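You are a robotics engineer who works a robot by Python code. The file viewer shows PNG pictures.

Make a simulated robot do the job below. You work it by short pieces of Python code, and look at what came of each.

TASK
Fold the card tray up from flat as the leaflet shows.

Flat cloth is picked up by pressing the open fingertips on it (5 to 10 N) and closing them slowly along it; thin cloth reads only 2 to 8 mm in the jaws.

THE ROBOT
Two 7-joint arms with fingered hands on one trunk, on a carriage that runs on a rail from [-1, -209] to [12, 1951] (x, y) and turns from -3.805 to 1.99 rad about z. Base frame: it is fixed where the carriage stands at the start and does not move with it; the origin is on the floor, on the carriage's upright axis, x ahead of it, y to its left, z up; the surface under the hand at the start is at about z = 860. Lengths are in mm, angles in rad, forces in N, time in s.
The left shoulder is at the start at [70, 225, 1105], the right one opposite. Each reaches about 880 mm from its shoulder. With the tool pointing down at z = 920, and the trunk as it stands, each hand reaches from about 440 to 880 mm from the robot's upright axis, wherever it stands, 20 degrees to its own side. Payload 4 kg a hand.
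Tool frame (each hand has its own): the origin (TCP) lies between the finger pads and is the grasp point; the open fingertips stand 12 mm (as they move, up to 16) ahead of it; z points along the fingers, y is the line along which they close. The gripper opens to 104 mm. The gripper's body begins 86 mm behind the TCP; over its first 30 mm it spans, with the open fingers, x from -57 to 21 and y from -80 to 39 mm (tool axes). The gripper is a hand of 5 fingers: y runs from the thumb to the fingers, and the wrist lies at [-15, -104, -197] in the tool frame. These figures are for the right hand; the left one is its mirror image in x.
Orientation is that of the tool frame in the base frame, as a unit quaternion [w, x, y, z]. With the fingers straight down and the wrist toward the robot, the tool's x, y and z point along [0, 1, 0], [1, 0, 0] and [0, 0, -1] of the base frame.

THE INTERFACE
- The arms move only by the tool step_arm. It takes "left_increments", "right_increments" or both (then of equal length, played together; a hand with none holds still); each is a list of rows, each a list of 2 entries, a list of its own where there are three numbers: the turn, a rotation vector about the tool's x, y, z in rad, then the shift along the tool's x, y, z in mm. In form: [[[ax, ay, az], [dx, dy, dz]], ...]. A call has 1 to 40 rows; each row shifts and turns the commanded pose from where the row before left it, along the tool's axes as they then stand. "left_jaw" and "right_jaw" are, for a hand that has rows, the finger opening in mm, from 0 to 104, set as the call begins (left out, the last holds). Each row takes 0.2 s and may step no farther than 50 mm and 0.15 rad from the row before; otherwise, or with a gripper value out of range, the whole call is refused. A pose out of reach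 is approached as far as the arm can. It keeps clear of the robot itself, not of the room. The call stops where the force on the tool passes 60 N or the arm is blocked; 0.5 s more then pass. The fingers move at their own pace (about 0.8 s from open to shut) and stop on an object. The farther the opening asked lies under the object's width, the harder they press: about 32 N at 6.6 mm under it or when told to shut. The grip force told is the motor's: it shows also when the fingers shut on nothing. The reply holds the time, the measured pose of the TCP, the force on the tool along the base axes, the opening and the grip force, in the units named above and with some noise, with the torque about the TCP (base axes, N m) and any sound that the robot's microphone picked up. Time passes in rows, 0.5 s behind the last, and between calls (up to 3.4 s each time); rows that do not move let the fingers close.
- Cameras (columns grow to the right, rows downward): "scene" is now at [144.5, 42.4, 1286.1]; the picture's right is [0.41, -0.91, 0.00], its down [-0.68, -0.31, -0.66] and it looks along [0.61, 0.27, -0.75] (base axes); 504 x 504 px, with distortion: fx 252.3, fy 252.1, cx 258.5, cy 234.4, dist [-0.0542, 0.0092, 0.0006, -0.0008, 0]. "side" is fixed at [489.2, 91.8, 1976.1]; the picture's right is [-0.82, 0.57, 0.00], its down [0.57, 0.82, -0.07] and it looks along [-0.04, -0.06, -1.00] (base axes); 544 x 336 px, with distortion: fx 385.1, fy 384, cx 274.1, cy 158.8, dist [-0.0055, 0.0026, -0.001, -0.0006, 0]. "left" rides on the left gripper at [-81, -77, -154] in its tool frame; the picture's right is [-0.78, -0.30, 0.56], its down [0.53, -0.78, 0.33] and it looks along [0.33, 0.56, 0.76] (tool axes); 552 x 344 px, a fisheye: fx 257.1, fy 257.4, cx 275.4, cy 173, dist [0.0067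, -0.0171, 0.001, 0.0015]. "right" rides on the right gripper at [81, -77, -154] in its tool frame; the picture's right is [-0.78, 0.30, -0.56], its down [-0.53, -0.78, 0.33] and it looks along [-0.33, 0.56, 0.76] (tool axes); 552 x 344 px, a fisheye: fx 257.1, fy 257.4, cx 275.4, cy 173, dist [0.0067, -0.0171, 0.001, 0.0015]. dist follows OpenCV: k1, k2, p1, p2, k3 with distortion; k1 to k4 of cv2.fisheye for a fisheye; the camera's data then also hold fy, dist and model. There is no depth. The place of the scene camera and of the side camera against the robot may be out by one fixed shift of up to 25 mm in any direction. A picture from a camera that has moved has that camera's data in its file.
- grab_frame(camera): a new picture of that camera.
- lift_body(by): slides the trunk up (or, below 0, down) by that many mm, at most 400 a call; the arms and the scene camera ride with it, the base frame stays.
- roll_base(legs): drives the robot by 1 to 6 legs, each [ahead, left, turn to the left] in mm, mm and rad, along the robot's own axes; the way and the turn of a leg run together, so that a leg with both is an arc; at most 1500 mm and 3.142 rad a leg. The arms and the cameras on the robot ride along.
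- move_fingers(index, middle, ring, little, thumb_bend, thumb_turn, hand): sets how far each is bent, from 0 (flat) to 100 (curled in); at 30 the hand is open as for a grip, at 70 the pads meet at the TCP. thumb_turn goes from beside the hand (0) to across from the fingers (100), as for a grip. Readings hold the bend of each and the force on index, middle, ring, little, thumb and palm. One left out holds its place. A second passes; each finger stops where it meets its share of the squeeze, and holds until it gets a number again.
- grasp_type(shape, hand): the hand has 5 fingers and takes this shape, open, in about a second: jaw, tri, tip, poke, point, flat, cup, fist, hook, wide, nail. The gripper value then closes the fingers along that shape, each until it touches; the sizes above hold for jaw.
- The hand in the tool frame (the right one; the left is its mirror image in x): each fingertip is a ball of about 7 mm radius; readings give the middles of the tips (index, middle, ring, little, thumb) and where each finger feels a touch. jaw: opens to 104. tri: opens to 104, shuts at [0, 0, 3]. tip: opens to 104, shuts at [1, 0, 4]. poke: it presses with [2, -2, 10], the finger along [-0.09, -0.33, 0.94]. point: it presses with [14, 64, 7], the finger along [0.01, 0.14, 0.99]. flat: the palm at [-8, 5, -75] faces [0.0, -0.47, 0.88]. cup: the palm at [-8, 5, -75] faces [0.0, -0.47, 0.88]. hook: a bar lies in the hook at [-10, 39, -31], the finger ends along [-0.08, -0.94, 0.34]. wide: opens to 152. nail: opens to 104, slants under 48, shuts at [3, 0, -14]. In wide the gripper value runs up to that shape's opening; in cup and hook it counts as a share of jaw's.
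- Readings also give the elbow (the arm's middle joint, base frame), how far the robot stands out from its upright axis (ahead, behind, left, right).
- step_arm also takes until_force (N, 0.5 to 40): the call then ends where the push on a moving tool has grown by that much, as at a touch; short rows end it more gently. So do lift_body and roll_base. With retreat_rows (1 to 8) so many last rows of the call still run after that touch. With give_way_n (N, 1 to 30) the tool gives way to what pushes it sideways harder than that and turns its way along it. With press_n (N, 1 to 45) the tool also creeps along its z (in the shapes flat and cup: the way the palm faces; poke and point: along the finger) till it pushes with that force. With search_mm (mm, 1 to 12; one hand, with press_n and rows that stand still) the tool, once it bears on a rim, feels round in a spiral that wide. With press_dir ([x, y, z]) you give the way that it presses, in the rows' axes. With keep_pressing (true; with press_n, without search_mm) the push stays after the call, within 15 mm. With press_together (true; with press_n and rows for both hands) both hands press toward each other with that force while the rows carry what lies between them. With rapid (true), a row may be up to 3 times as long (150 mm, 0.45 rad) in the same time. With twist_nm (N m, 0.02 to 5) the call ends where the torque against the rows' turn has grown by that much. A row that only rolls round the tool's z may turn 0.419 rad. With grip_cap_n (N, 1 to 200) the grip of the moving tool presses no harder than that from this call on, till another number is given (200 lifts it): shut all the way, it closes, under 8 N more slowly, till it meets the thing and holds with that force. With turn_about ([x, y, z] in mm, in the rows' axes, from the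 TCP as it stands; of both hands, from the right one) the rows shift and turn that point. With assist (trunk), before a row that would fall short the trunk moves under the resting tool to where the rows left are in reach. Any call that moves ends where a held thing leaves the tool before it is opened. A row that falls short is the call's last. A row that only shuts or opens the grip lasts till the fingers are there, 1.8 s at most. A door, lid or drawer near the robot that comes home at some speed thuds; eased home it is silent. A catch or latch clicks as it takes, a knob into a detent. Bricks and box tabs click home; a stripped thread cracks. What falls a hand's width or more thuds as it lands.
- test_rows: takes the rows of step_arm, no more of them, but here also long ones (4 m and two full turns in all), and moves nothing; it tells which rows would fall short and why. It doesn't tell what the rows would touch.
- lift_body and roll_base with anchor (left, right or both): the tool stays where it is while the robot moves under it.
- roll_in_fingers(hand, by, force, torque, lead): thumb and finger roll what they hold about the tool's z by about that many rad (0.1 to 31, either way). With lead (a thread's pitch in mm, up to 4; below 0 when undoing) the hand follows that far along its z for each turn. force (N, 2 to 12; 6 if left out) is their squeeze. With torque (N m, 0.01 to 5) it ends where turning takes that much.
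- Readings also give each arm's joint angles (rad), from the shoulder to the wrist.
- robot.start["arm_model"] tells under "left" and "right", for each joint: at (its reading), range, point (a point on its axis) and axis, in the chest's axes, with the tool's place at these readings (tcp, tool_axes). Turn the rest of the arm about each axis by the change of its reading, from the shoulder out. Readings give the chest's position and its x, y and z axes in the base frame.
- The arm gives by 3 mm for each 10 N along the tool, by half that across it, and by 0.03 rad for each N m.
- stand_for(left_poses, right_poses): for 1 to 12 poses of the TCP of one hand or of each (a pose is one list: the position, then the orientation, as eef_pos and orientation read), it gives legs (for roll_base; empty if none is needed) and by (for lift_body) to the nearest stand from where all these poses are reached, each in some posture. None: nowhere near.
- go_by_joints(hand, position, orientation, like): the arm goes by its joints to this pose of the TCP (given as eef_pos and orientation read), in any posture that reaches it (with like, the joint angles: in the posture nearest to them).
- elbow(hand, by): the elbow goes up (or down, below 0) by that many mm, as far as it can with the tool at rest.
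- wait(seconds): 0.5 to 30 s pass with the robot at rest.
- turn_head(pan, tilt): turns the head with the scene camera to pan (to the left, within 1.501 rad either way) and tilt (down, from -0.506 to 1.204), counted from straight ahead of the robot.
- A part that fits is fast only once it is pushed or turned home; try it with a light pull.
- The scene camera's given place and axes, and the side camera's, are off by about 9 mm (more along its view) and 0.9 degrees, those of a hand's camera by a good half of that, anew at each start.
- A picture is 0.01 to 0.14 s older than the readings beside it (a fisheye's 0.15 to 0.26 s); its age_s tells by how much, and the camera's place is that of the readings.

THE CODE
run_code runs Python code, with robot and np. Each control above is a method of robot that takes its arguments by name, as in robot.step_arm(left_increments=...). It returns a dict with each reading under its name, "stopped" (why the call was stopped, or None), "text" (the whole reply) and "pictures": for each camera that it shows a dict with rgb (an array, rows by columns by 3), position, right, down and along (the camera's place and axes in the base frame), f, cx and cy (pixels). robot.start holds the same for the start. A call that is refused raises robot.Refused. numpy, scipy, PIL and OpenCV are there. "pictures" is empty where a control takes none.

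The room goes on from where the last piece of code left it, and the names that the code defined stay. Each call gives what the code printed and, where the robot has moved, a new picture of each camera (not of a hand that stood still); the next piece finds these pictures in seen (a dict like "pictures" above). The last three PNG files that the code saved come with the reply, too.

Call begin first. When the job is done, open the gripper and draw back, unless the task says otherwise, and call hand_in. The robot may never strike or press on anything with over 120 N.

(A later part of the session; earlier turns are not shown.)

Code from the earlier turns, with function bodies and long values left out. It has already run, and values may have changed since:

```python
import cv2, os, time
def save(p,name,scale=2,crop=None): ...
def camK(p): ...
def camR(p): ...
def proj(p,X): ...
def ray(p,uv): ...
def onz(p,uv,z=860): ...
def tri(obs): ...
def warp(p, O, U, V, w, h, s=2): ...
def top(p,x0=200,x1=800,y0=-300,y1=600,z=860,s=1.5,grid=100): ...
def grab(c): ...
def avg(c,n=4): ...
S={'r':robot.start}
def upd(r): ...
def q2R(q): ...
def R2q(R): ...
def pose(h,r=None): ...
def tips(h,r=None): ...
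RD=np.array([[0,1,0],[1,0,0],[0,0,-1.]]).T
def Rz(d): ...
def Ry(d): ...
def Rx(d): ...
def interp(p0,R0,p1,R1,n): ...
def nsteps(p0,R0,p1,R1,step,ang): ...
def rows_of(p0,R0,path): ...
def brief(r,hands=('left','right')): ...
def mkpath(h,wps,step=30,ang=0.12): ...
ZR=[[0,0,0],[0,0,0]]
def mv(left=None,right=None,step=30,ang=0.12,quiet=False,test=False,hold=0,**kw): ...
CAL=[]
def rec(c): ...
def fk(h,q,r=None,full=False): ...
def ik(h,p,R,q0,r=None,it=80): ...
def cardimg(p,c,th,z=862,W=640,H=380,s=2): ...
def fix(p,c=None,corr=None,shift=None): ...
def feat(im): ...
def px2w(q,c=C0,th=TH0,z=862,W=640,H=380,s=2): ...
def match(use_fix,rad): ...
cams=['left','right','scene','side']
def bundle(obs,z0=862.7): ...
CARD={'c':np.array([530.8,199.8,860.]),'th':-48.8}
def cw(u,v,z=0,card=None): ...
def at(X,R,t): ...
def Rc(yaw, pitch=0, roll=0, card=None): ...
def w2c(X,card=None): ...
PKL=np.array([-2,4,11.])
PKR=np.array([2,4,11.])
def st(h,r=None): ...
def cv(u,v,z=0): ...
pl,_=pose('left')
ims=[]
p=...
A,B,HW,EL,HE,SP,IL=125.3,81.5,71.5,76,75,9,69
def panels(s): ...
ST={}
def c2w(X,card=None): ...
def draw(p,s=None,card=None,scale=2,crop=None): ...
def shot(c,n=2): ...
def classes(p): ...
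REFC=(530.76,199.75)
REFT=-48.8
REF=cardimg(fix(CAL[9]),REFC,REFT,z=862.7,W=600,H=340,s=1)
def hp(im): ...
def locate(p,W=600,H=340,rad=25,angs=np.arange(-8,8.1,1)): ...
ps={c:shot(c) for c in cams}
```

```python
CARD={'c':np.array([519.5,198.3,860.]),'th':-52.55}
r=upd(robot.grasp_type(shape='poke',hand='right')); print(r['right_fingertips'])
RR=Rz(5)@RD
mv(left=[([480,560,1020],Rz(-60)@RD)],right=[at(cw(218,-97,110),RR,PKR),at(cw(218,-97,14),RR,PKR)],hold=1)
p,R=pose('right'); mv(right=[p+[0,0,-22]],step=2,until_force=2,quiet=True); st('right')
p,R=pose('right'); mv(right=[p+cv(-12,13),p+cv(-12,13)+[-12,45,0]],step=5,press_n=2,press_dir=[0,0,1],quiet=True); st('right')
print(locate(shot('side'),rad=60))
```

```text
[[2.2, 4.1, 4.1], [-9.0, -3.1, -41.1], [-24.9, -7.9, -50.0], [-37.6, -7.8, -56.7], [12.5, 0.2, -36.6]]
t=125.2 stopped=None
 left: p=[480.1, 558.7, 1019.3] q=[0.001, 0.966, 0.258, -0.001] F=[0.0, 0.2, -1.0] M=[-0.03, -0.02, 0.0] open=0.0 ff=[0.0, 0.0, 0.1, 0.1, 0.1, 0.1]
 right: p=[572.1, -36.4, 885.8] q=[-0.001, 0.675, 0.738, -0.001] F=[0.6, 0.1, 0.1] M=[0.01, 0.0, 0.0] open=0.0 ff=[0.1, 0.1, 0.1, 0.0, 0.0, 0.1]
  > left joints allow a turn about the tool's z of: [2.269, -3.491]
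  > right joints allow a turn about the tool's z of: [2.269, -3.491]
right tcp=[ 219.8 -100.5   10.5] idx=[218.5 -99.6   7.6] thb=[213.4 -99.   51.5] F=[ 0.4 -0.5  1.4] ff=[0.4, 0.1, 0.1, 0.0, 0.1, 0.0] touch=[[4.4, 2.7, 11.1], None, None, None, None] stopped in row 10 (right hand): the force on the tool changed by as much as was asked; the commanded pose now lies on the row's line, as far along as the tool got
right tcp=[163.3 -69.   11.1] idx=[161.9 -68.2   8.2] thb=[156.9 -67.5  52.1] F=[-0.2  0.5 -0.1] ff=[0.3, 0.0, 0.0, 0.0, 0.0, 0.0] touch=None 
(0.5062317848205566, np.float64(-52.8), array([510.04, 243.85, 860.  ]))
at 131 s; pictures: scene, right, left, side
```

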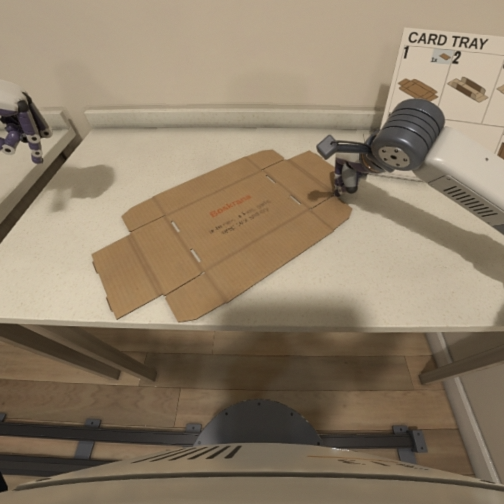

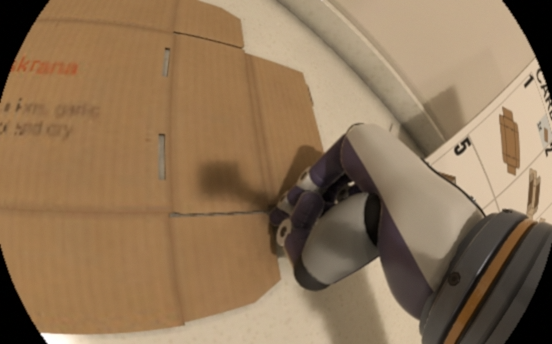

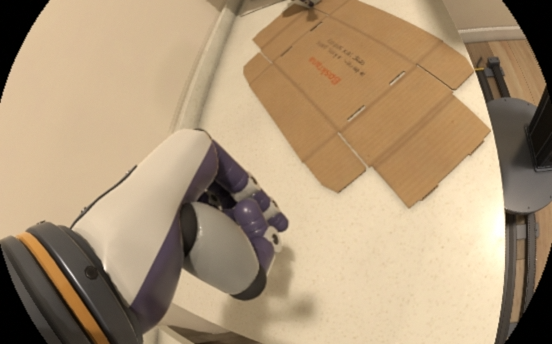

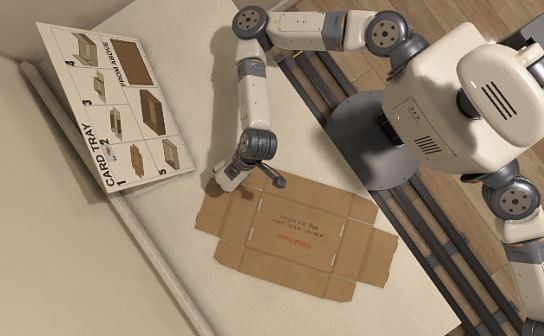

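```python
CARD={'c':np.array([510,243.9,860.]),'th':-52.8}
p,R=pose('right')
RR=Rz(45)@RD; RL=Rz(-80)@RD
mv(right=[p+[0,0,40],at(cw(110,0,40),RR,PKR),at(cw(110,0,14),RR,PKR)],quiet=True)
p,R=pose('right'); mv(right=[p+[0,0,-22]],step=3,until_force=2,quiet=True); st('right')
r=upd(robot.step_arm(right_increments=[ZR]*5,press_n=5,keep_pressing=True)); st('right')
print(cw(-235,-100))
mv(left=[at(cw(-235,-100,110),RL,PKL),at(cw(-235,-100,14),RL,PKL)],test=True)
```

```text
right tcp=[112.4  -5.2  12.7] idx=[110.5  -6.3   9.4] thb=[106.4  -8.4  53.7] F=[-0.7  0.5 -0.7] ff=[0.0, 0.0, 0.1, 0.1, 0.0, 0.1] touch=None stopped in row 6 (right hand): the force on the tool changed by as much as was asked; the commanded pose now lies on the row's line, as far along as the tool got
right tcp=[111.9  -6.1  14.9] idx=[109.   -7.4  11.5] thb=[105.9  -9.5  55.8] F=[0.4 1.2 3.8] ff=[4.8, 0.0, 0.0, 0.0, 0.0, 0.1] touch=[[5.2, 2.6, 9.4], None, None, None, None] 
[288.27 370.62 860.  ]
left hand would fall short: row 9, 10, 11, 12 (row 9: joint 4 at its end (1 is at the shoulder); short by 6.0 mm and 0.0 rad; the last pose is in reach with the trunk moved by 100.0 mm; with assist the robot looks for a place from which the rows are in reach)
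left fingertips at the last pose, as now bent (base frame): [[289.0, 375.0, 882.0], [299.0, 381.0, 932.0], [315.0, 386.0, 940.0], [326.0, 390.0, 947.0], [285.0, 377.0, 926.0]]
at 136 s; pictures: scene, right, side
```

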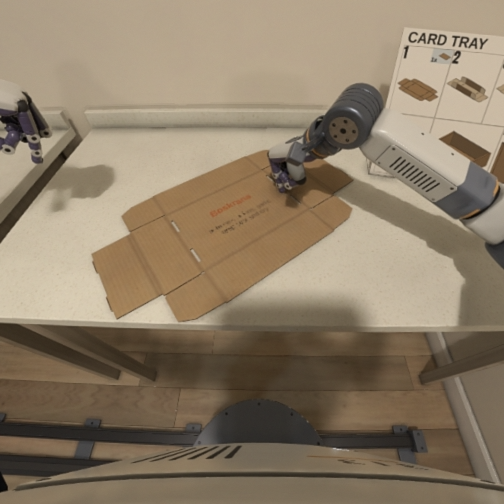

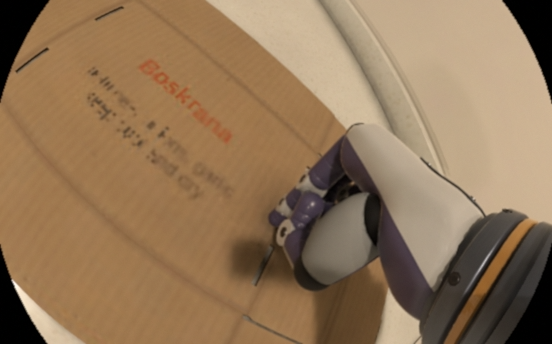

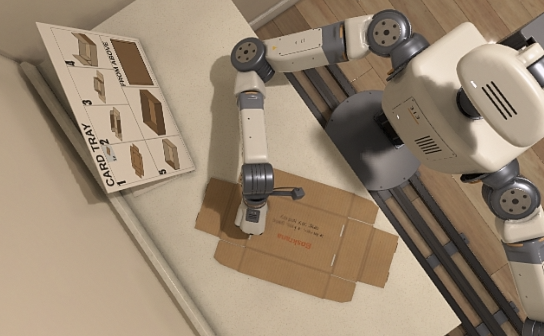

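```python
RL=Rz(-115)@RD
mv(left=[at(cw(-222,-92,110),RL,PKL),at(cw(-222,-92,14),RL,PKL)],test=True)
mv(left=[at(cw(-222,-92,110),RL,PKL),at(cw(-222,-92,14),RL,PKL)],hold=1)
p,R=pose('left'); mv(left=[p+[0,0,-22]],step=2,until_force=2,quiet=True); st('left')
piv=cw(109,-6); X0=tips('left')[0]; X0[2]=tips('left')[0][2]
tip=np.array(S['r']['left_fingertips'][0])
rel=cw(-222,-83)-piv
wps=[]
for a in np.linspace(0,-37.2,8):
    X=piv+Rz(a)@rel; X[2]=X0[2]; wps.append(at(X,Rz(-a*0.6)@RL,tip))
r=mv(left=wps,step=9,press_n=2,press_dir=[0,0,1],quiet=True); st('left');st('right')
CARD={'c':piv+Rz(-90)@[-109,6,0],'th':-90}
print(CARD,locate(shot('side'),rad=40))
```

```text
every row is in reach
left fingertips at the last pose, as now bent (base frame): [[306.0, 369.0, 882.0], [318.0, 368.0, 932.0], [334.0, 364.0, 940.0], [345.0, 361.0, 947.0], [304.0, 373.0, 926.0]]
t=140.1 stopped=None
 left: p=[308.1, 368.0, 887.5] q=[0.001, 0.976, -0.217, -0.001] F=[0.3, -0.6, -0.8] M=[0.01, 0.02, 0.02] open=0.0 ff=[0.0, 0.0, 0.0, 0.0, 0.1, 0.1]
  > right_still pressing with: 5
  > right_touch: [[4.8, 4.0, 11.0], -, -, -, -]
  > left joints allow a turn about the tool's z of: [2.967, -0.524]
left tcp=[-221.3  -85.1   11.1] idx=[-222.5  -87.4    7.4] thb=[-227.6  -84.6   52.2] F=[0.6 1.1 2.4] ff=[2.1, 0.0, 0.1, 0.1, 0.1, 0.1] touch=[[-5.4, 5.7, 11.8], None, None, None, None] stopped in row 10 (left hand): the force on the tool changed by as much as was asked; the commanded pose now lies on the row's line, as far along as the tool got
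left tcp=[-200.8  134.4   11.2] idx=[-199.6  131.2    7.2] thb=[-206.8  132.2   52.3] F=[-0.3 -0.6  2.9] ff=[1.7, 0.0, 0.0, 0.1, 0.1, 0.0] touch=[[-2.1, 7.6, 10.3], None, None, None, None] 
right tcp=[111.2  -7.3  14.2] idx=[108.7  -7.2  11.1] thb=[105.2 -10.6  55.2] F=[-0.  -0.5  5.8] ff=[5.0, 0.1, 0.0, 0.1, 0.0, 0.1] touch=[[4.6, 4.9, 11.1], None, None, None, None] 
{'c': array([577.12, 262.45, 860.  ]), 'th': -90} (0.3432067036628723, np.float64(-88.5), array([581.2 , 259.56, 860.  ]))
at 149 s; pictures: scene, left, side
```

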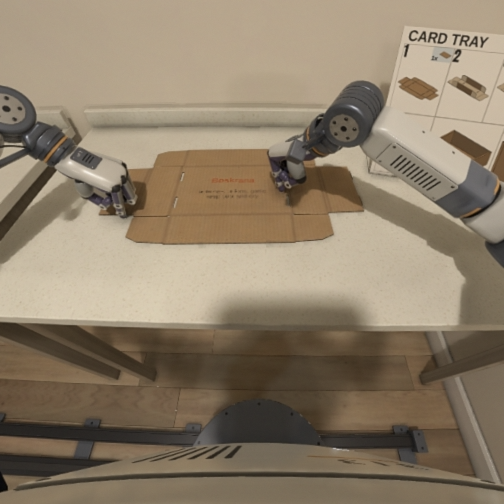

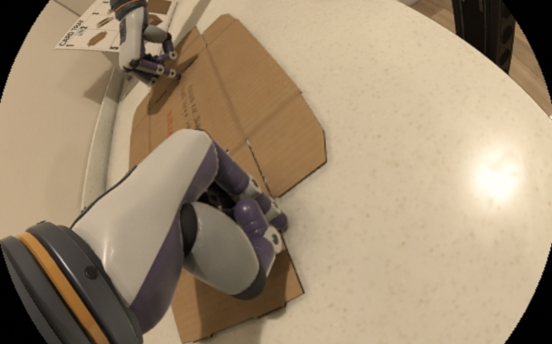

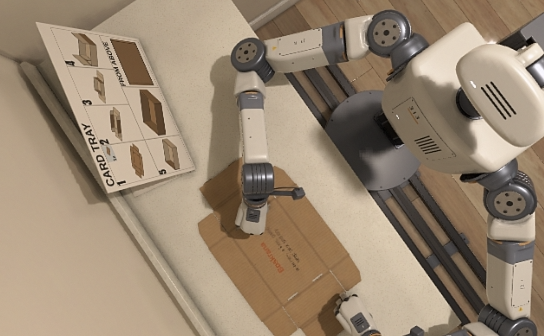

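```python
pl,_=pose('left');pr,_=pose('right')
mv(left=[pl+[-6,0,5],pl+[-6,0,100],([500,450,1020],Rz(-70)@RD)],right=[pr+[0,0,100],([500,0,1020],Rz(60)@RD)],quiet=True)
r=upd(robot.roll_base(legs=[[0,75,0]])); print(r['robot x, y, heading'])
r=upd(robot.grasp_type(shape='tip',hand='left')); print(r['left_fingertips'])
r=upd(robot.grasp_type(shape='nail',hand='right'))
CARD={'c':np.array([581,260,860.]),'th':-88.5}
ps={c:shot(c) for c in cams}
for c in cams: print(c,locate(ps[c],angs=np.arange(-2,2.1,1)))
save(np.hstack([draw(ps['left'],scale=1.5),draw(ps['right'],scale=1.5)]),'a.png',1)
```

```text
[0.7, 275.6, 0.004]
[[0.1, 57.7, 2.9], [9.6, -4.5, -46.8], [24.1, -6.8, -56.0], [37.2, -9.2, -62.5], [0.2, -56.4, 1.5]]
left (0.41358980536460876, np.float64(-88.75), array([578.91, 263.96, 860.  ]))
right (0.4806790053844452, np.float64(-88.5), array([580.  , 259.97, 860.  ]))
scene (0.6533613801002502, np.float64(-88.5), array([580.97, 261.  , 860.  ]))
side (0.4769456386566162, np.float64(-88.5), array([582.  , 260.03, 860.  ]))
at 156 s; pictures: scene, right, left, side, a.png
```

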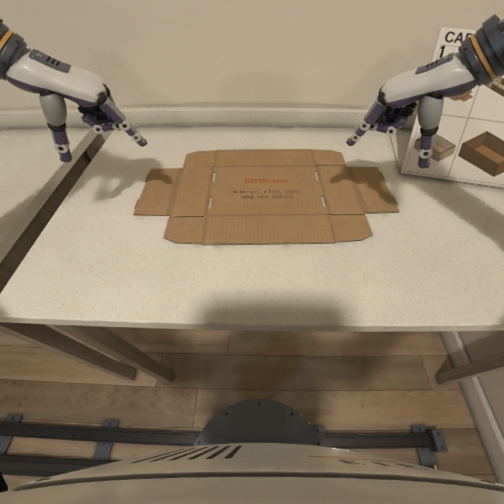

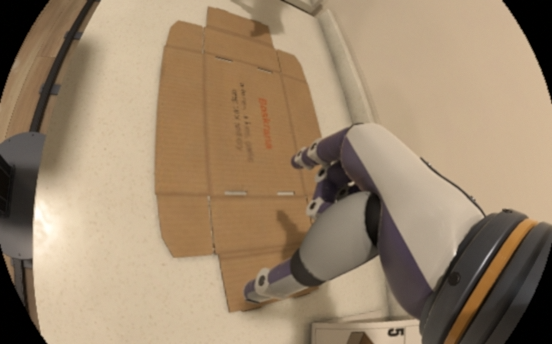

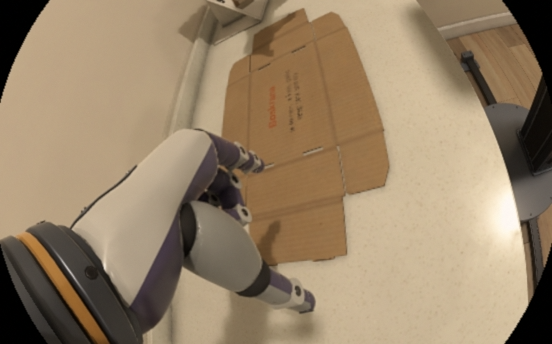

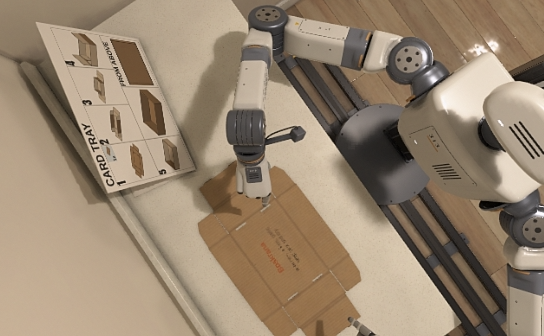

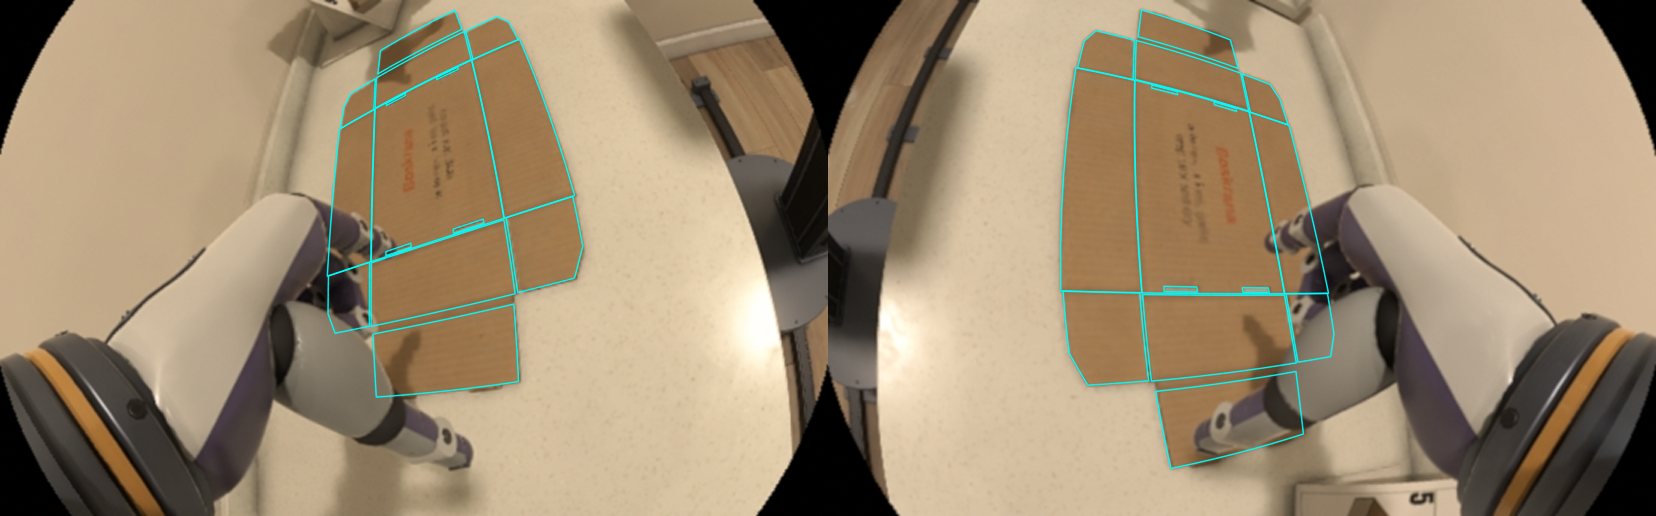

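```python
CARD={'c':np.array([580.5,261,860.]),'th':-88.5}
r=upd(robot.step_arm(right_increments=[ZR]*5,right_jaw=44)); tt=np.array(r['right_fingertips'][4]); print(r['right_fingertips'])
RL=Rc(0); RR=Rc(90,-5)
mv(left=[(cw(0,10,90),RL),(cw(0,10,25),RL)],right=[at(cw(20,-172,100),RR,tt),at(cw(20,-172,22),RR,tt)],hold=1)
p,R=pose('left'); mv(left=[p+[0,0,-20]],step=3,until_force=3,quiet=True); st('left')
r=upd(robot.step_arm(left_increments=[ZR]*8,press_n=14,keep_pressing=True)); st('left')
p,R=pose('right'); mv(right=[p+[0,0,-22]],step=2,until_force=2.5,quiet=True); st('right')
for d in (9,4,3,3):
    p,R=pose('right'); r=mv(right=[p+cv(0,d)],step=2,press_n=3,quiet=True,hold=2); st('right')
    if abs((np.array(r['right_contact_force'])@Rz(CARD['th']))[1])>6: break
st('left')
```

```text
[[0.8, 29.3, -14.0], [-9.8, -4.1, -47.3], [-25.2, -6.6, -55.6], [-35.4, -7.9, -62.1], [1.1, -30.5, -14.7]]
t=161.0 stopped=None
 left: p=[588.9, 261.1, 885.5] q=[0.001, 1.0, 0.013, 0.001] F=[1.1, -1.0, 0.6] M=[-0.05, 0.03, -0.04] open=98.8 ff=[0.0, 0.0, 0.0, 0.0, 0.1, 0.0]
 right: p=[440.3, 236.8, 870.4] q=[0.032, 0.698, 0.715, 0.03] F=[-0.6, 0.4, -0.7] M=[0.02, 0.03, -0.02] open=43.6 ff=[0.1, 0.1, 0.0, 0.1, 0.0, 0.0]
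  > left joints allow a turn about the tool's z of: [1.222, -3.665]
  > right joints allow a turn about the tool's z of: [1.222, -4.538]
left tcp=[ 1.6 10.4 12.4] idx=[59.6 10.3 10.1] thb=[-57.6  10.6  11.5] F=[0.4 0.5 1.2] ff=[0.4, 0.1, 0.1, 0.0, 0.9, 0.0] touch=[[0.6, 58.4, 8.3], None, None, None, [0.2, -60.2, 8.0]] stopped in row 7 (left hand): the force on the tool changed by as much as was asked; the commanded pose now lies on the row's line, as far along as the tool got
left tcp=[2.5 9.1 9.9] idx=[58.3  9.4  7.5] thb=[-56.7   9.4   8.9] F=[-0.5  0.9 12. ] ff=[7.3, 0.0, 0.0, 0.0, 7.4, 0.0] touch=[[-1.7, 59.5, 8.2], None, None, None, [-3.0, -65.0, 6.6]] 
right tcp=[  19.2 -143.4   -4.9] idx=[  18.4 -115.4   11.6] thb=[  17.9 -175.     7.1] F=[ 1.2 -0.2  2.3] ff=[0.0, 0.1, 0.0, 0.0, 1.3, 0.1] touch=[None, None, None, None, [-2.4, -32.4, -6.7]] stopped in row 9 (right hand): the force on the tool changed by as much as was asked; the commanded pose now lies on the row's line, as far along as the tool got
right tcp=[  19.7 -133.6   -4.8] idx=[  18.9 -105.6   11.7] thb=[  18.5 -165.2    7.2] F=[-0.7 -0.   2.7] ff=[0.0, 0.1, 0.0, 0.0, 2.6, 0.0] touch=[None, None, None, None, [-2.3, -32.6, -7.0]] 
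right tcp=[  18.8 -130.5   -4.6] idx=[  18.  -102.6   11.9] thb=[  17.6 -162.2    7.4] F=[ 0.  -1.1  2.7] ff=[0.0, 0.0, 0.0, 0.0, 1.5, 0.0] touch=[None, None, None, None, [-3.2, -32.9, -6.8]] 
right tcp=[  19.1 -127.9   -4.2] idx=[  18.2 -100.    12.4] thb=[  18.  -158.1    8.7] F=[ 0.5 -1.2  2.9] ff=[0.0, 0.0, 0.0, 0.0, 3.4, 0.0] touch=[None, None, None, None, [-2.4, -28.6, -7.7]] 
right tcp=[  19.9 -126.3   -4. ] idx=[ 19.1 -98.3  12.6] thb=[  18.9 -159.4    8.2] F=[ 0.8 -4.9  2.8] ff=[0.1, 0.0, 0.1, 0.0, 5.3, 0.0] touch=[None, None, None, None, [-1.2, -25.9, -7.4]] 
left tcp=[ 2.7 10.2 11.6] idx=[56.5 10.3  9. ] thb=[-55.8  11.2  10.4] F=[-0.1  0.7 13.9] ff=[8.0, 0.1, 0.0, 0.1, 5.6, 0.0] touch=[[-3.1, 58.2, 8.8], None, None, None, [-4.8, -63.7, 7.8]]
at 173 s; pictures: scene, right, left, side
```

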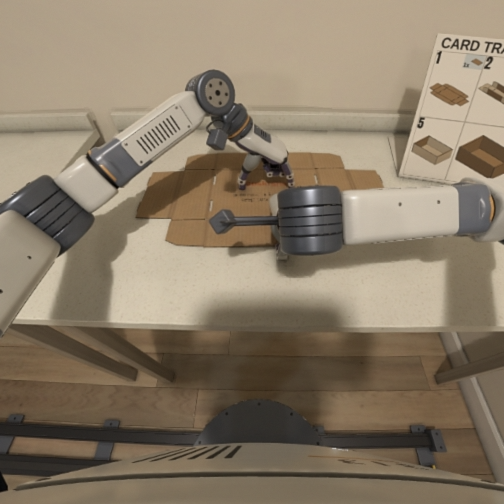

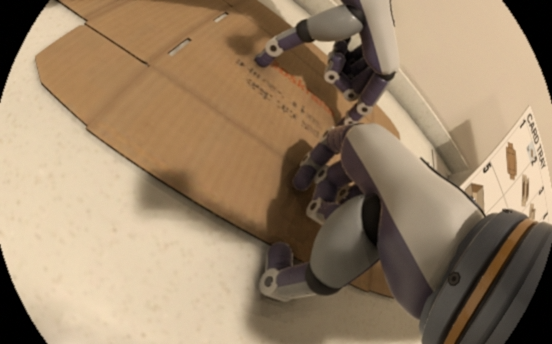

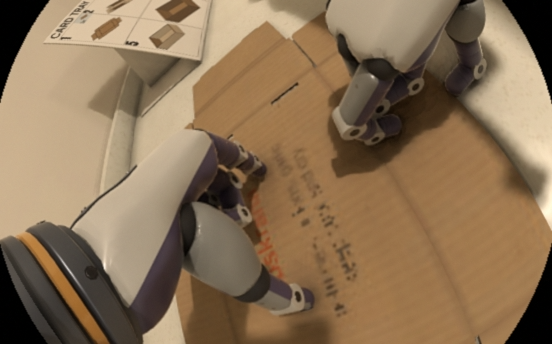

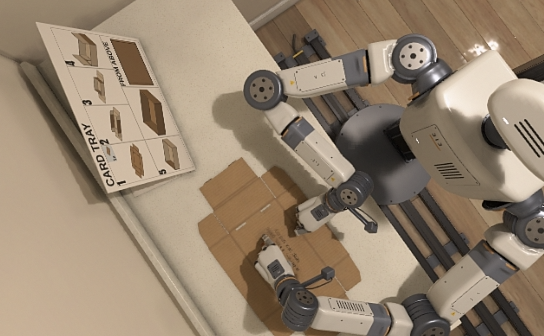

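```python
p,R=pose('right'); r=mv(right=[p+cv(0,1.0,5)],step=1,quiet=True,hold=2); st('right')
a=shot('right');b=shot('left')
p,R=pose('right'); r=mv(right=[p+cv(0,1.5,6)],step=1,quiet=True,hold=2); st('right')
c=shot('right');d=shot('left')
save(np.vstack([np.hstack([a['rgb'][180:344,170:400],b['rgb'][0:164,322:552]]),np.hstack([c['rgb'][180:344,170:400],d['rgb'][0:164,322:552]])]),'a.png',3)
```

```text
right tcp=[  19.8 -125.6   -1.8] idx=[ 18.9 -97.6  14.7] thb=[  18.6 -157.4   10.8] F=[ 0.4 -7.2 -1. ] ff=[0.1, 0.1, 0.0, 0.0, 7.7, 0.0] touch=[None, None, None, None, [-1.8, -25.9, -7.0]] 
right tcp=[  19.8 -125.4    4.7] idx=[ 18.9 -97.4  21.2] thb=[  18.6 -157.2   17.4] F=[-0.1 -9.4 -1.1] ff=[0.0, 0.1, 0.1, 0.0, 8.1, 0.1] touch=[None, None, None, None, [-2.0, -24.6, -7.1]]
at 180 s; pictures: scene, right, side, a.png
```

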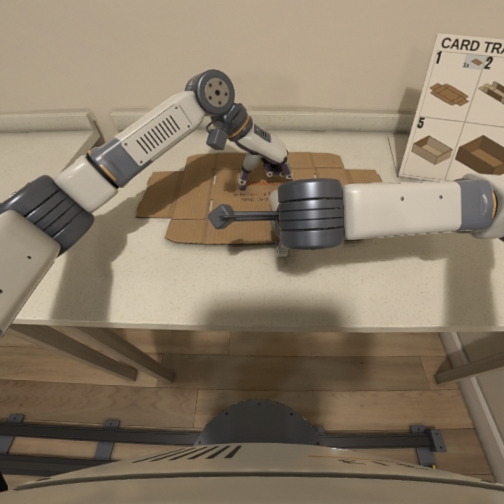

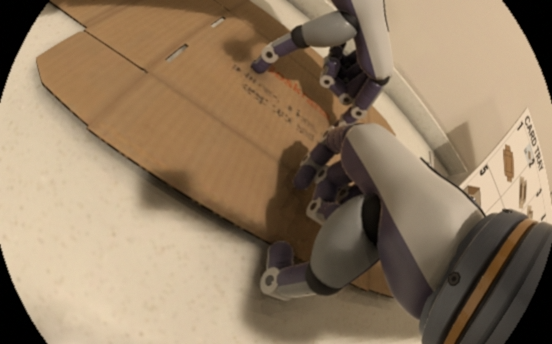

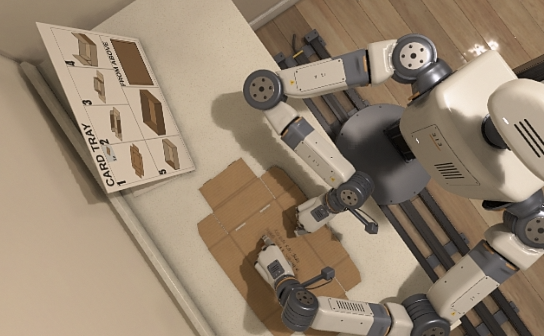

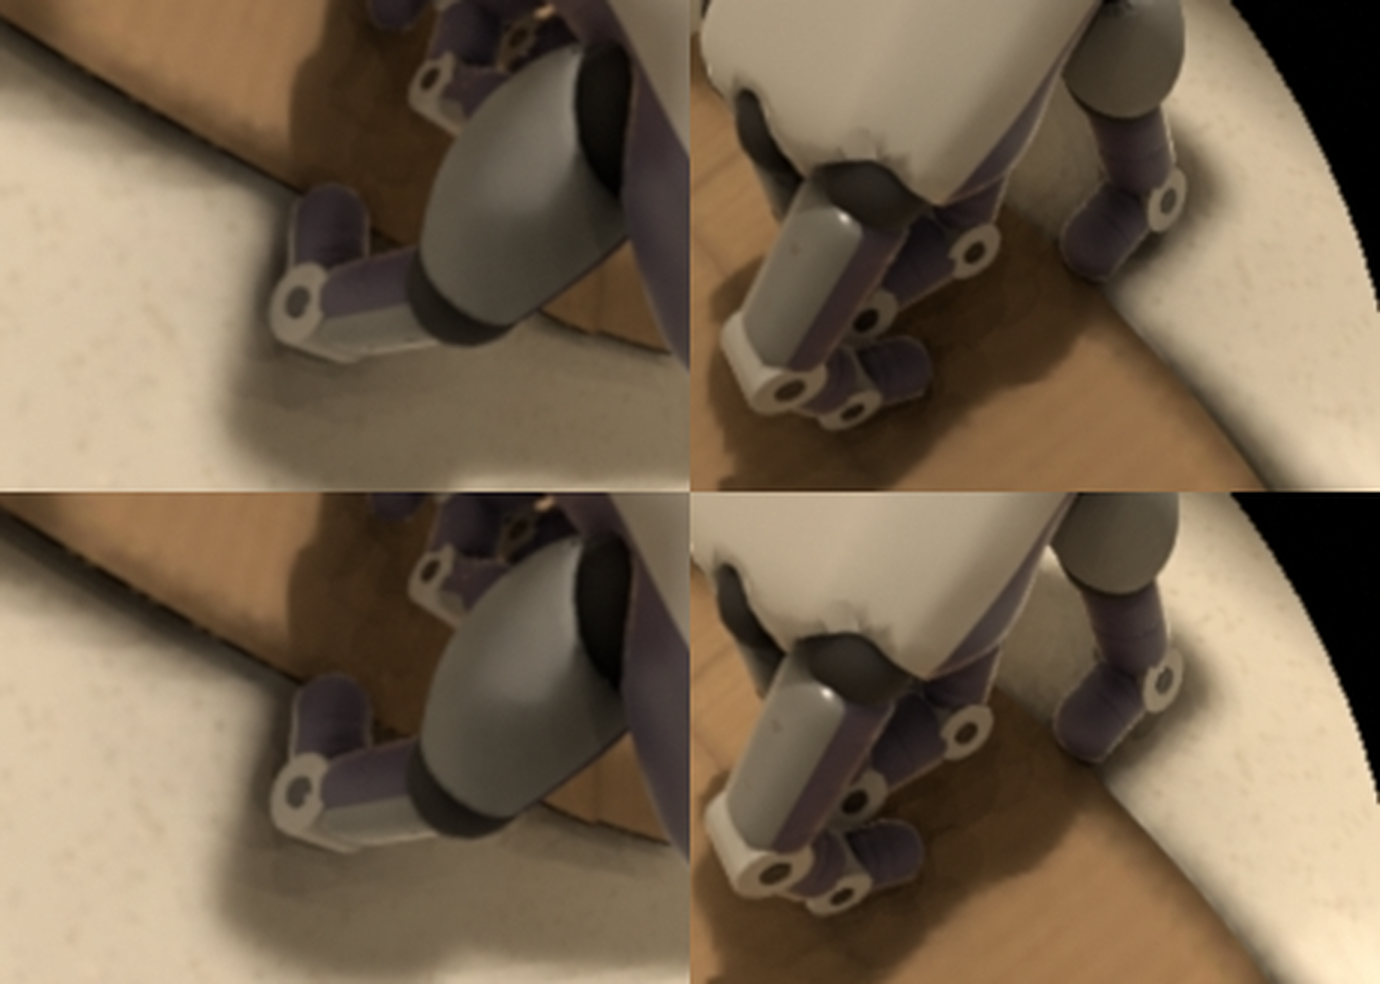

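```python
NT=np.array([-2,-25.3,-7.1])
def tp(h,t):
    p,R=pose(h); return w2c(p+R@np.array(t,float))
X=tp('right',NT); print(X)
cv0=-81.5; z0=2
rad=np.hypot(X[1]-cv0,X[2]-z0); a0=np.degrees(np.arctan2(X[2]-z0,cv0-X[1])); print(rad,a0)
p,RR=pose('right')
# rows are relative, so the present 9 N preload is kept; let it out a little
for a1 in (20,33,46,60):
    X=tp('right',NT); r0=np.hypot(X[1]-cv0,X[2]-z0); a0=np.degrees(np.arctan2(X[2]-z0,cv0-X[1]))
    F=np.array(S['r']['right_mean force'])@Rz(CARD['th']); Fr=-F[1]*np.cos(np.radians(a0))+F[2]*np.sin(np.radians(a0)); Ft=F[1]*np.sin(np.radians(a0))+F[2]*np.cos(np.radians(a0))
    print('a',a0,'r',r0,'Fr',Fr,'Ft',Ft)
    r1=r0+np.clip((Fr-6)*0.25,-1,1)
    wps=[at(cw(X[0],cv0-rr*np.cos(a),z0+rr*np.sin(a)),pose('right')[1],NT) for a,rr in zip(np.radians(np.linspace(a0,a1,7)[1:]),np.linspace(r0,r1,7)[1:])]
    r=mv(right=wps,step=4,quiet=True,hold=3); st('right')
st('left')
```

```text
[  21.8  -151.19    9.57]
70.0955553459489 6.2019321822948
a 6.2019321822948 r 70.0955553459489 Fr 9.213710245910933 Ft -2.1278372131299954
right tcp=[  21.4 -116.9   22.2] idx=[ 20.7 -89.   38.8] thb=[  20.2 -148.8   34.8] F=[ 0.1  0.1 -0.1] ff=[0.1, 0.1, 0.0, 0.0, 0.0, 0.0] touch=None 
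a 22.19444866108759 r 66.14479716763469 Fr -0.12035533418281386 Ft -0.03729924893766317
right tcp=[  18.7 -109.2   31.1] idx=[ 18.  -81.3  47.7] thb=[  17.5 -141.1   43.7] F=[-0.1  0.3 -0.2] ff=[0.0, 0.0, 0.1, 0.1, 0.1, 0.0] touch=None 
a 32.315524244092046 r 63.38842212605088 Fr -0.35678848960153037 Ft 0.0008667124266603377
right tcp=[ 18.  -99.7  43.8] idx=[ 17.2 -71.8  60.4] thb=[  16.7 -131.6   56.4] F=[ 0.   0.  -0.1] ff=[0.1, 0.0, 0.0, 0.0, 0.0, 0.1] touch=None 
a 46.60437070261112 r 64.11303624693488 Fr -0.0788112986190567 Ft -0.062200262671589776
right tcp=[ 18.3 -87.   51.4] idx=[ 17.6 -59.1  68. ] thb=[  17.  -118.9   64. ] F=[-0.4 -0.1  0.1] ff=[0.0, 0.1, 0.0, 0.0, 0.1, 0.0] touch=None 
left tcp=[ 2.3 10.4 12.5] idx=[54.1 10.1  8.6] thb=[-55.2   8.8  10.8] F=[ 0.5  1.2 14.2] ff=[8.4, 0.0, 0.0, 0.1, 6.1, 0.0] touch=[[-2.9, 57.2, 9.9], None, None, None, [-4.1, -62.3, 7.7]]
at 191 s; pictures: scene, right, side
```

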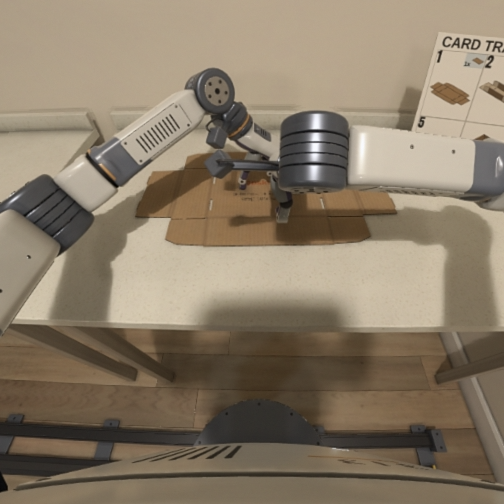

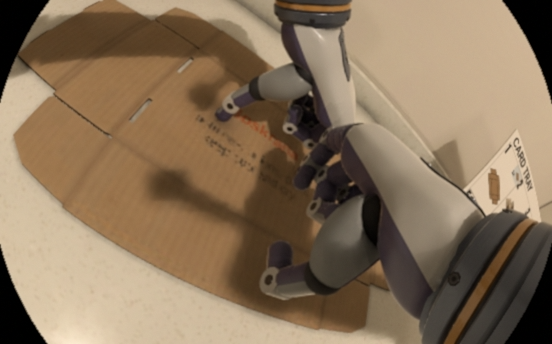

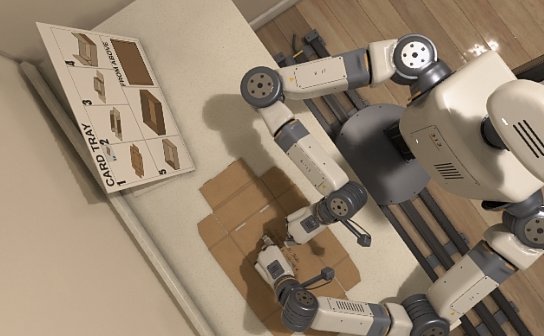

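```python
RR=Rc(90,-5)
mv(right=[at(cw(20,-175,65),RR,tt),at(cw(20,-175,16),RR,tt)],hold=2,quiet=True); st('right')
a=shot('right',4);b=shot('left',4)
print(locate(shot('side'),angs=np.arange(-2,2.1,1)),locate(a,angs=np.arange(-2,2.1,1)))
save(a,'a.png',3.5,(20,60,400,344));save(draw(a,scale=3.5,crop=(20,60,400,344)),'b.png',1)
```

```text
right tcp=[  21.5 -143.6    5.8] idx=[  20.8 -115.7   22.4] thb=[  20.3 -175.5   18.4] F=[-0.2  0.5  0. ] ff=[0.1, 0.1, 0.0, 0.0, 0.0, 0.0] touch=None 
(0.3204272985458374, np.float64(-88.5), array([583.53, 260.08, 860.  ])) (0.19383689761161804, np.float64(-87.75), array([579.5 , 260.96, 860.  ]))
at 196 s; pictures: scene, right, side, a.png, b.png
```

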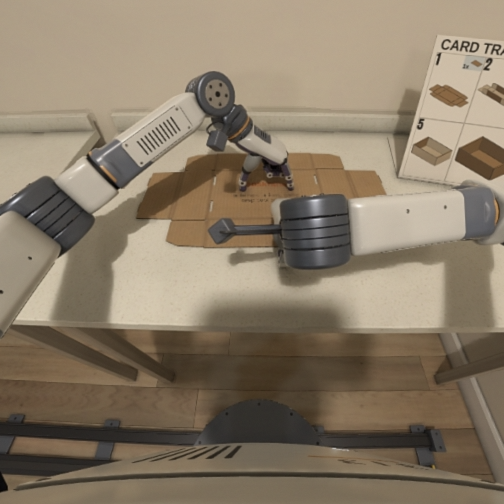

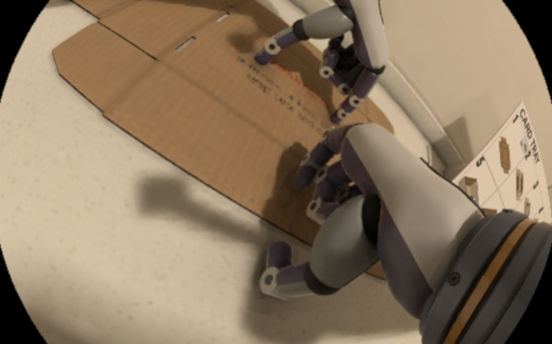

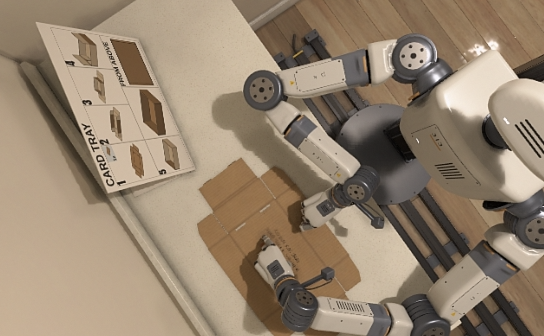

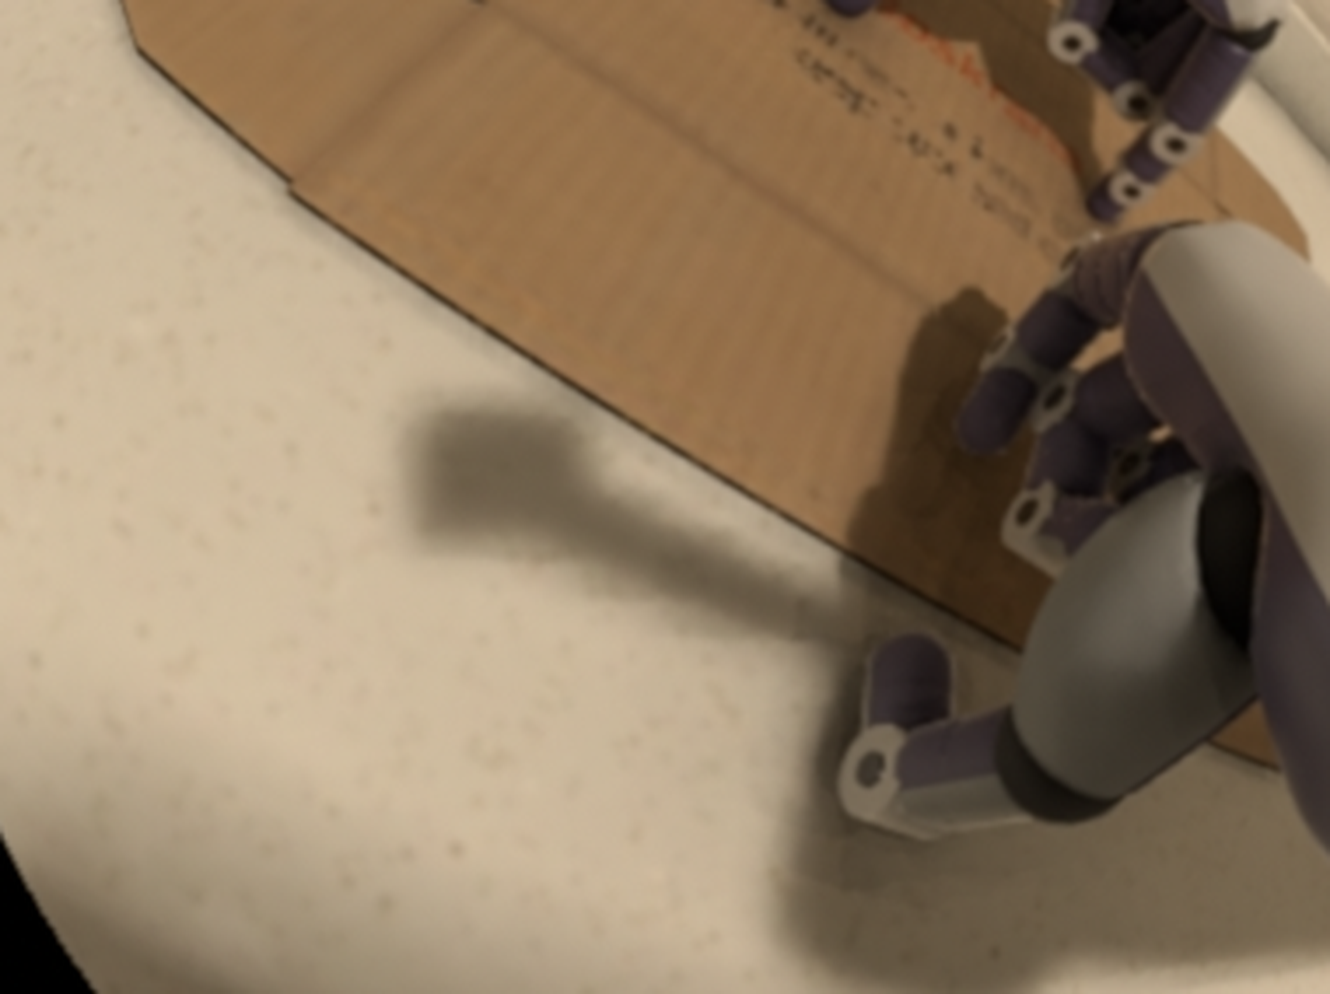

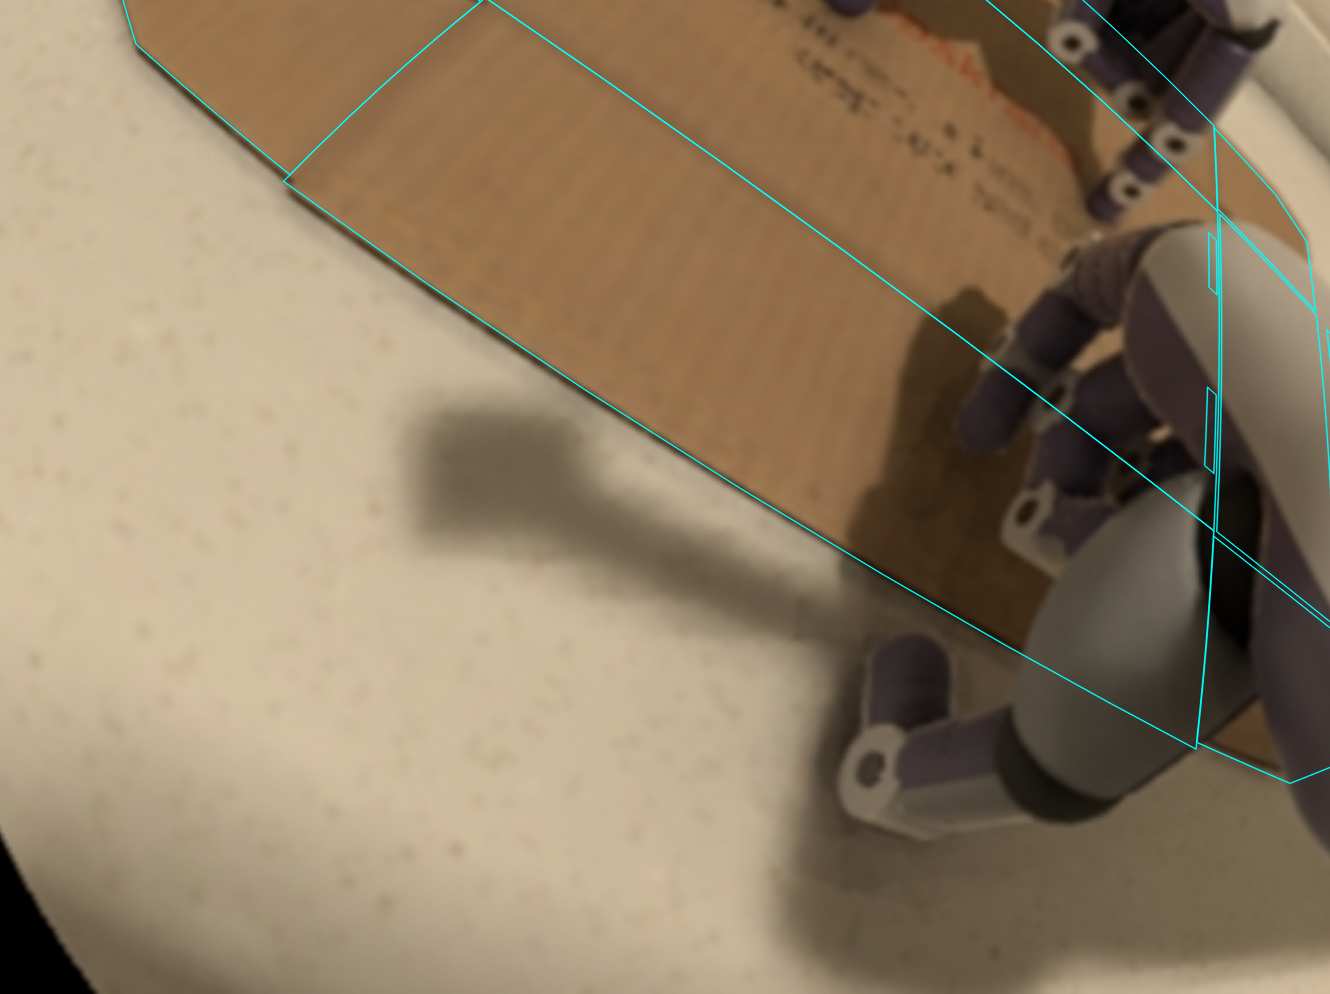

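```python
r=upd(robot.move_fingers(hand='right',index=92)); print(r['right_fingertips'],r['right_bend'])
tt=np.array(r['right_fingertips'][4])
r=upd(robot.step_arm(left_increments=[ZR]*6,press_n=20,keep_pressing=True)); st('left')
RR=Rc(90,8)
mv(right=[at(cw(10,-170,18),RR,tt)],hold=2,quiet=True); st('right')
p,R=pose('right'); mv(right=[p+[0,0,-22]],step=2,until_force=2.5,quiet=True); st('right')
dn=[float(x) for x in RR.T@[0,0,-1]]
for d in (7,4,3,2,2):
    p,R=pose('right'); r=mv(right=[p+cv(0,d)],step=1.5,press_n=4,press_dir=dn,quiet=True,hold=3); st('right')
    if abs((np.array(r['right_mean force'])@Rz(CARD['th']))[1])>7.5: break
st('left')
c=shot('right');d=shot('left')
save(np.hstack([c['rgb'][180:344,170:400],d['rgb'][0:164,322:552]]),'a.png',3)
```

```text
[[5.8, -5.7, -34.2], [-9.1, -3.9, -47.3], [-25.2, -6.6, -55.6], [-35.4, -7.9, -62.1], [1.2, -30.6, -15.4]] [86.0, 93.0, 95.0, 96.0, 41.0, 100.0]
left tcp=[ 2.3 10.2 12.5] idx=[54.1 10.   8.5] thb=[-55.2   8.5  10.9] F=[-0.4  1.5 18.8] ff=[11.4, 0.0, 0.0, 0.0, 8.0, 0.0] touch=[[-2.5, 56.6, 9.6], None, None, None, [-4.0, -63.5, 8.4]] 
right tcp=[  11.5 -142.5   -3.4] idx=[   7.4 -151.5   41.3] thb=[  10.3 -170.6   16.3] F=[-0.3  0.  -0.3] ff=[0.0, 0.0, 0.1, 0.0, 0.0, 0.0] touch=None 
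right tcp=[   9.6 -140.9   -9.6] idx=[   5.5 -149.9   35. ] thb=[   8.4 -169.    10. ] F=[0.2 0.6 0.7] ff=[0.0, 0.1, 0.1, 0.0, 0.6, 0.1] touch=[None, None, None, None, [-2.4, -23.9, -6.9]] stopped in row 6 (right hand): the force on the tool changed by as much as was asked; the commanded pose now lies on the row's line, as far along as the tool got
right tcp=[  10.8 -134.2  -10.3] idx=[   6.8 -143.1   34.4] thb=[   9.7 -162.3    9.4] F=[-0.2 -1.5  4.3] ff=[0.0, 0.1, 0.0, 0.0, 4.8, 0.0] touch=[None, None, None, None, [-2.4, -24.7, -6.9]] 
right tcp=[  11.1 -130.6   -9.2] idx=[   7.1 -139.5   35.5] thb=[  10.  -158.7   10.5] F=[ 0.2 -1.4  4.1] ff=[0.0, 0.0, 0.1, 0.0, 4.6, 0.1] touch=[None, None, None, None, [-1.9, -25.4, -7.2]] 
right tcp=[  10.8 -127.6  -10.4] idx=[   6.7 -136.5   34.3] thb=[   9.6 -155.7    9.3] F=[ 0.1 -1.7  3.7] ff=[0.0, 0.0, 0.0, 0.1, 3.5, 0.0] touch=[None, None, None, None, [-0.8, -24.7, -7.1]] 
right tcp=[  12.1 -126.3  -10.4] idx=[   8.1 -135.2   34.3] thb=[  11.7 -154.8    9.3] F=[ 0.7 -3.1  3.9] ff=[0.0, 0.0, 0.1, 0.0, 4.5, 0.0] touch=[None, None, None, None, [0.0, -25.6, -8.6]] 
right tcp=[  11.2 -125.7   -9.7] idx=[   7.3 -134.7   35. ] thb=[  10.4 -154.1    8.3] F=[ 0.6 -5.2  4.4] ff=[0.0, 0.0, 0.0, 0.0, 6.3, 0.0] touch=[None, None, None, None, [1.6, -25.7, -9.3]] 
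left tcp=[ 2.4  9.8 12.4] idx=[53.8  9.6  8.6] thb=[-55.1   8.   10.8] F=[ 0.1  2.6 20. ] ff=[10.9, 0.0, 0.0, 0.0, 8.7, 0.0] touch=[[-3.0, 56.7, 10.0], None, None, None, [-4.3, -63.0, 7.9]]
at 212 s; pictures: scene, right, side, a.png
```

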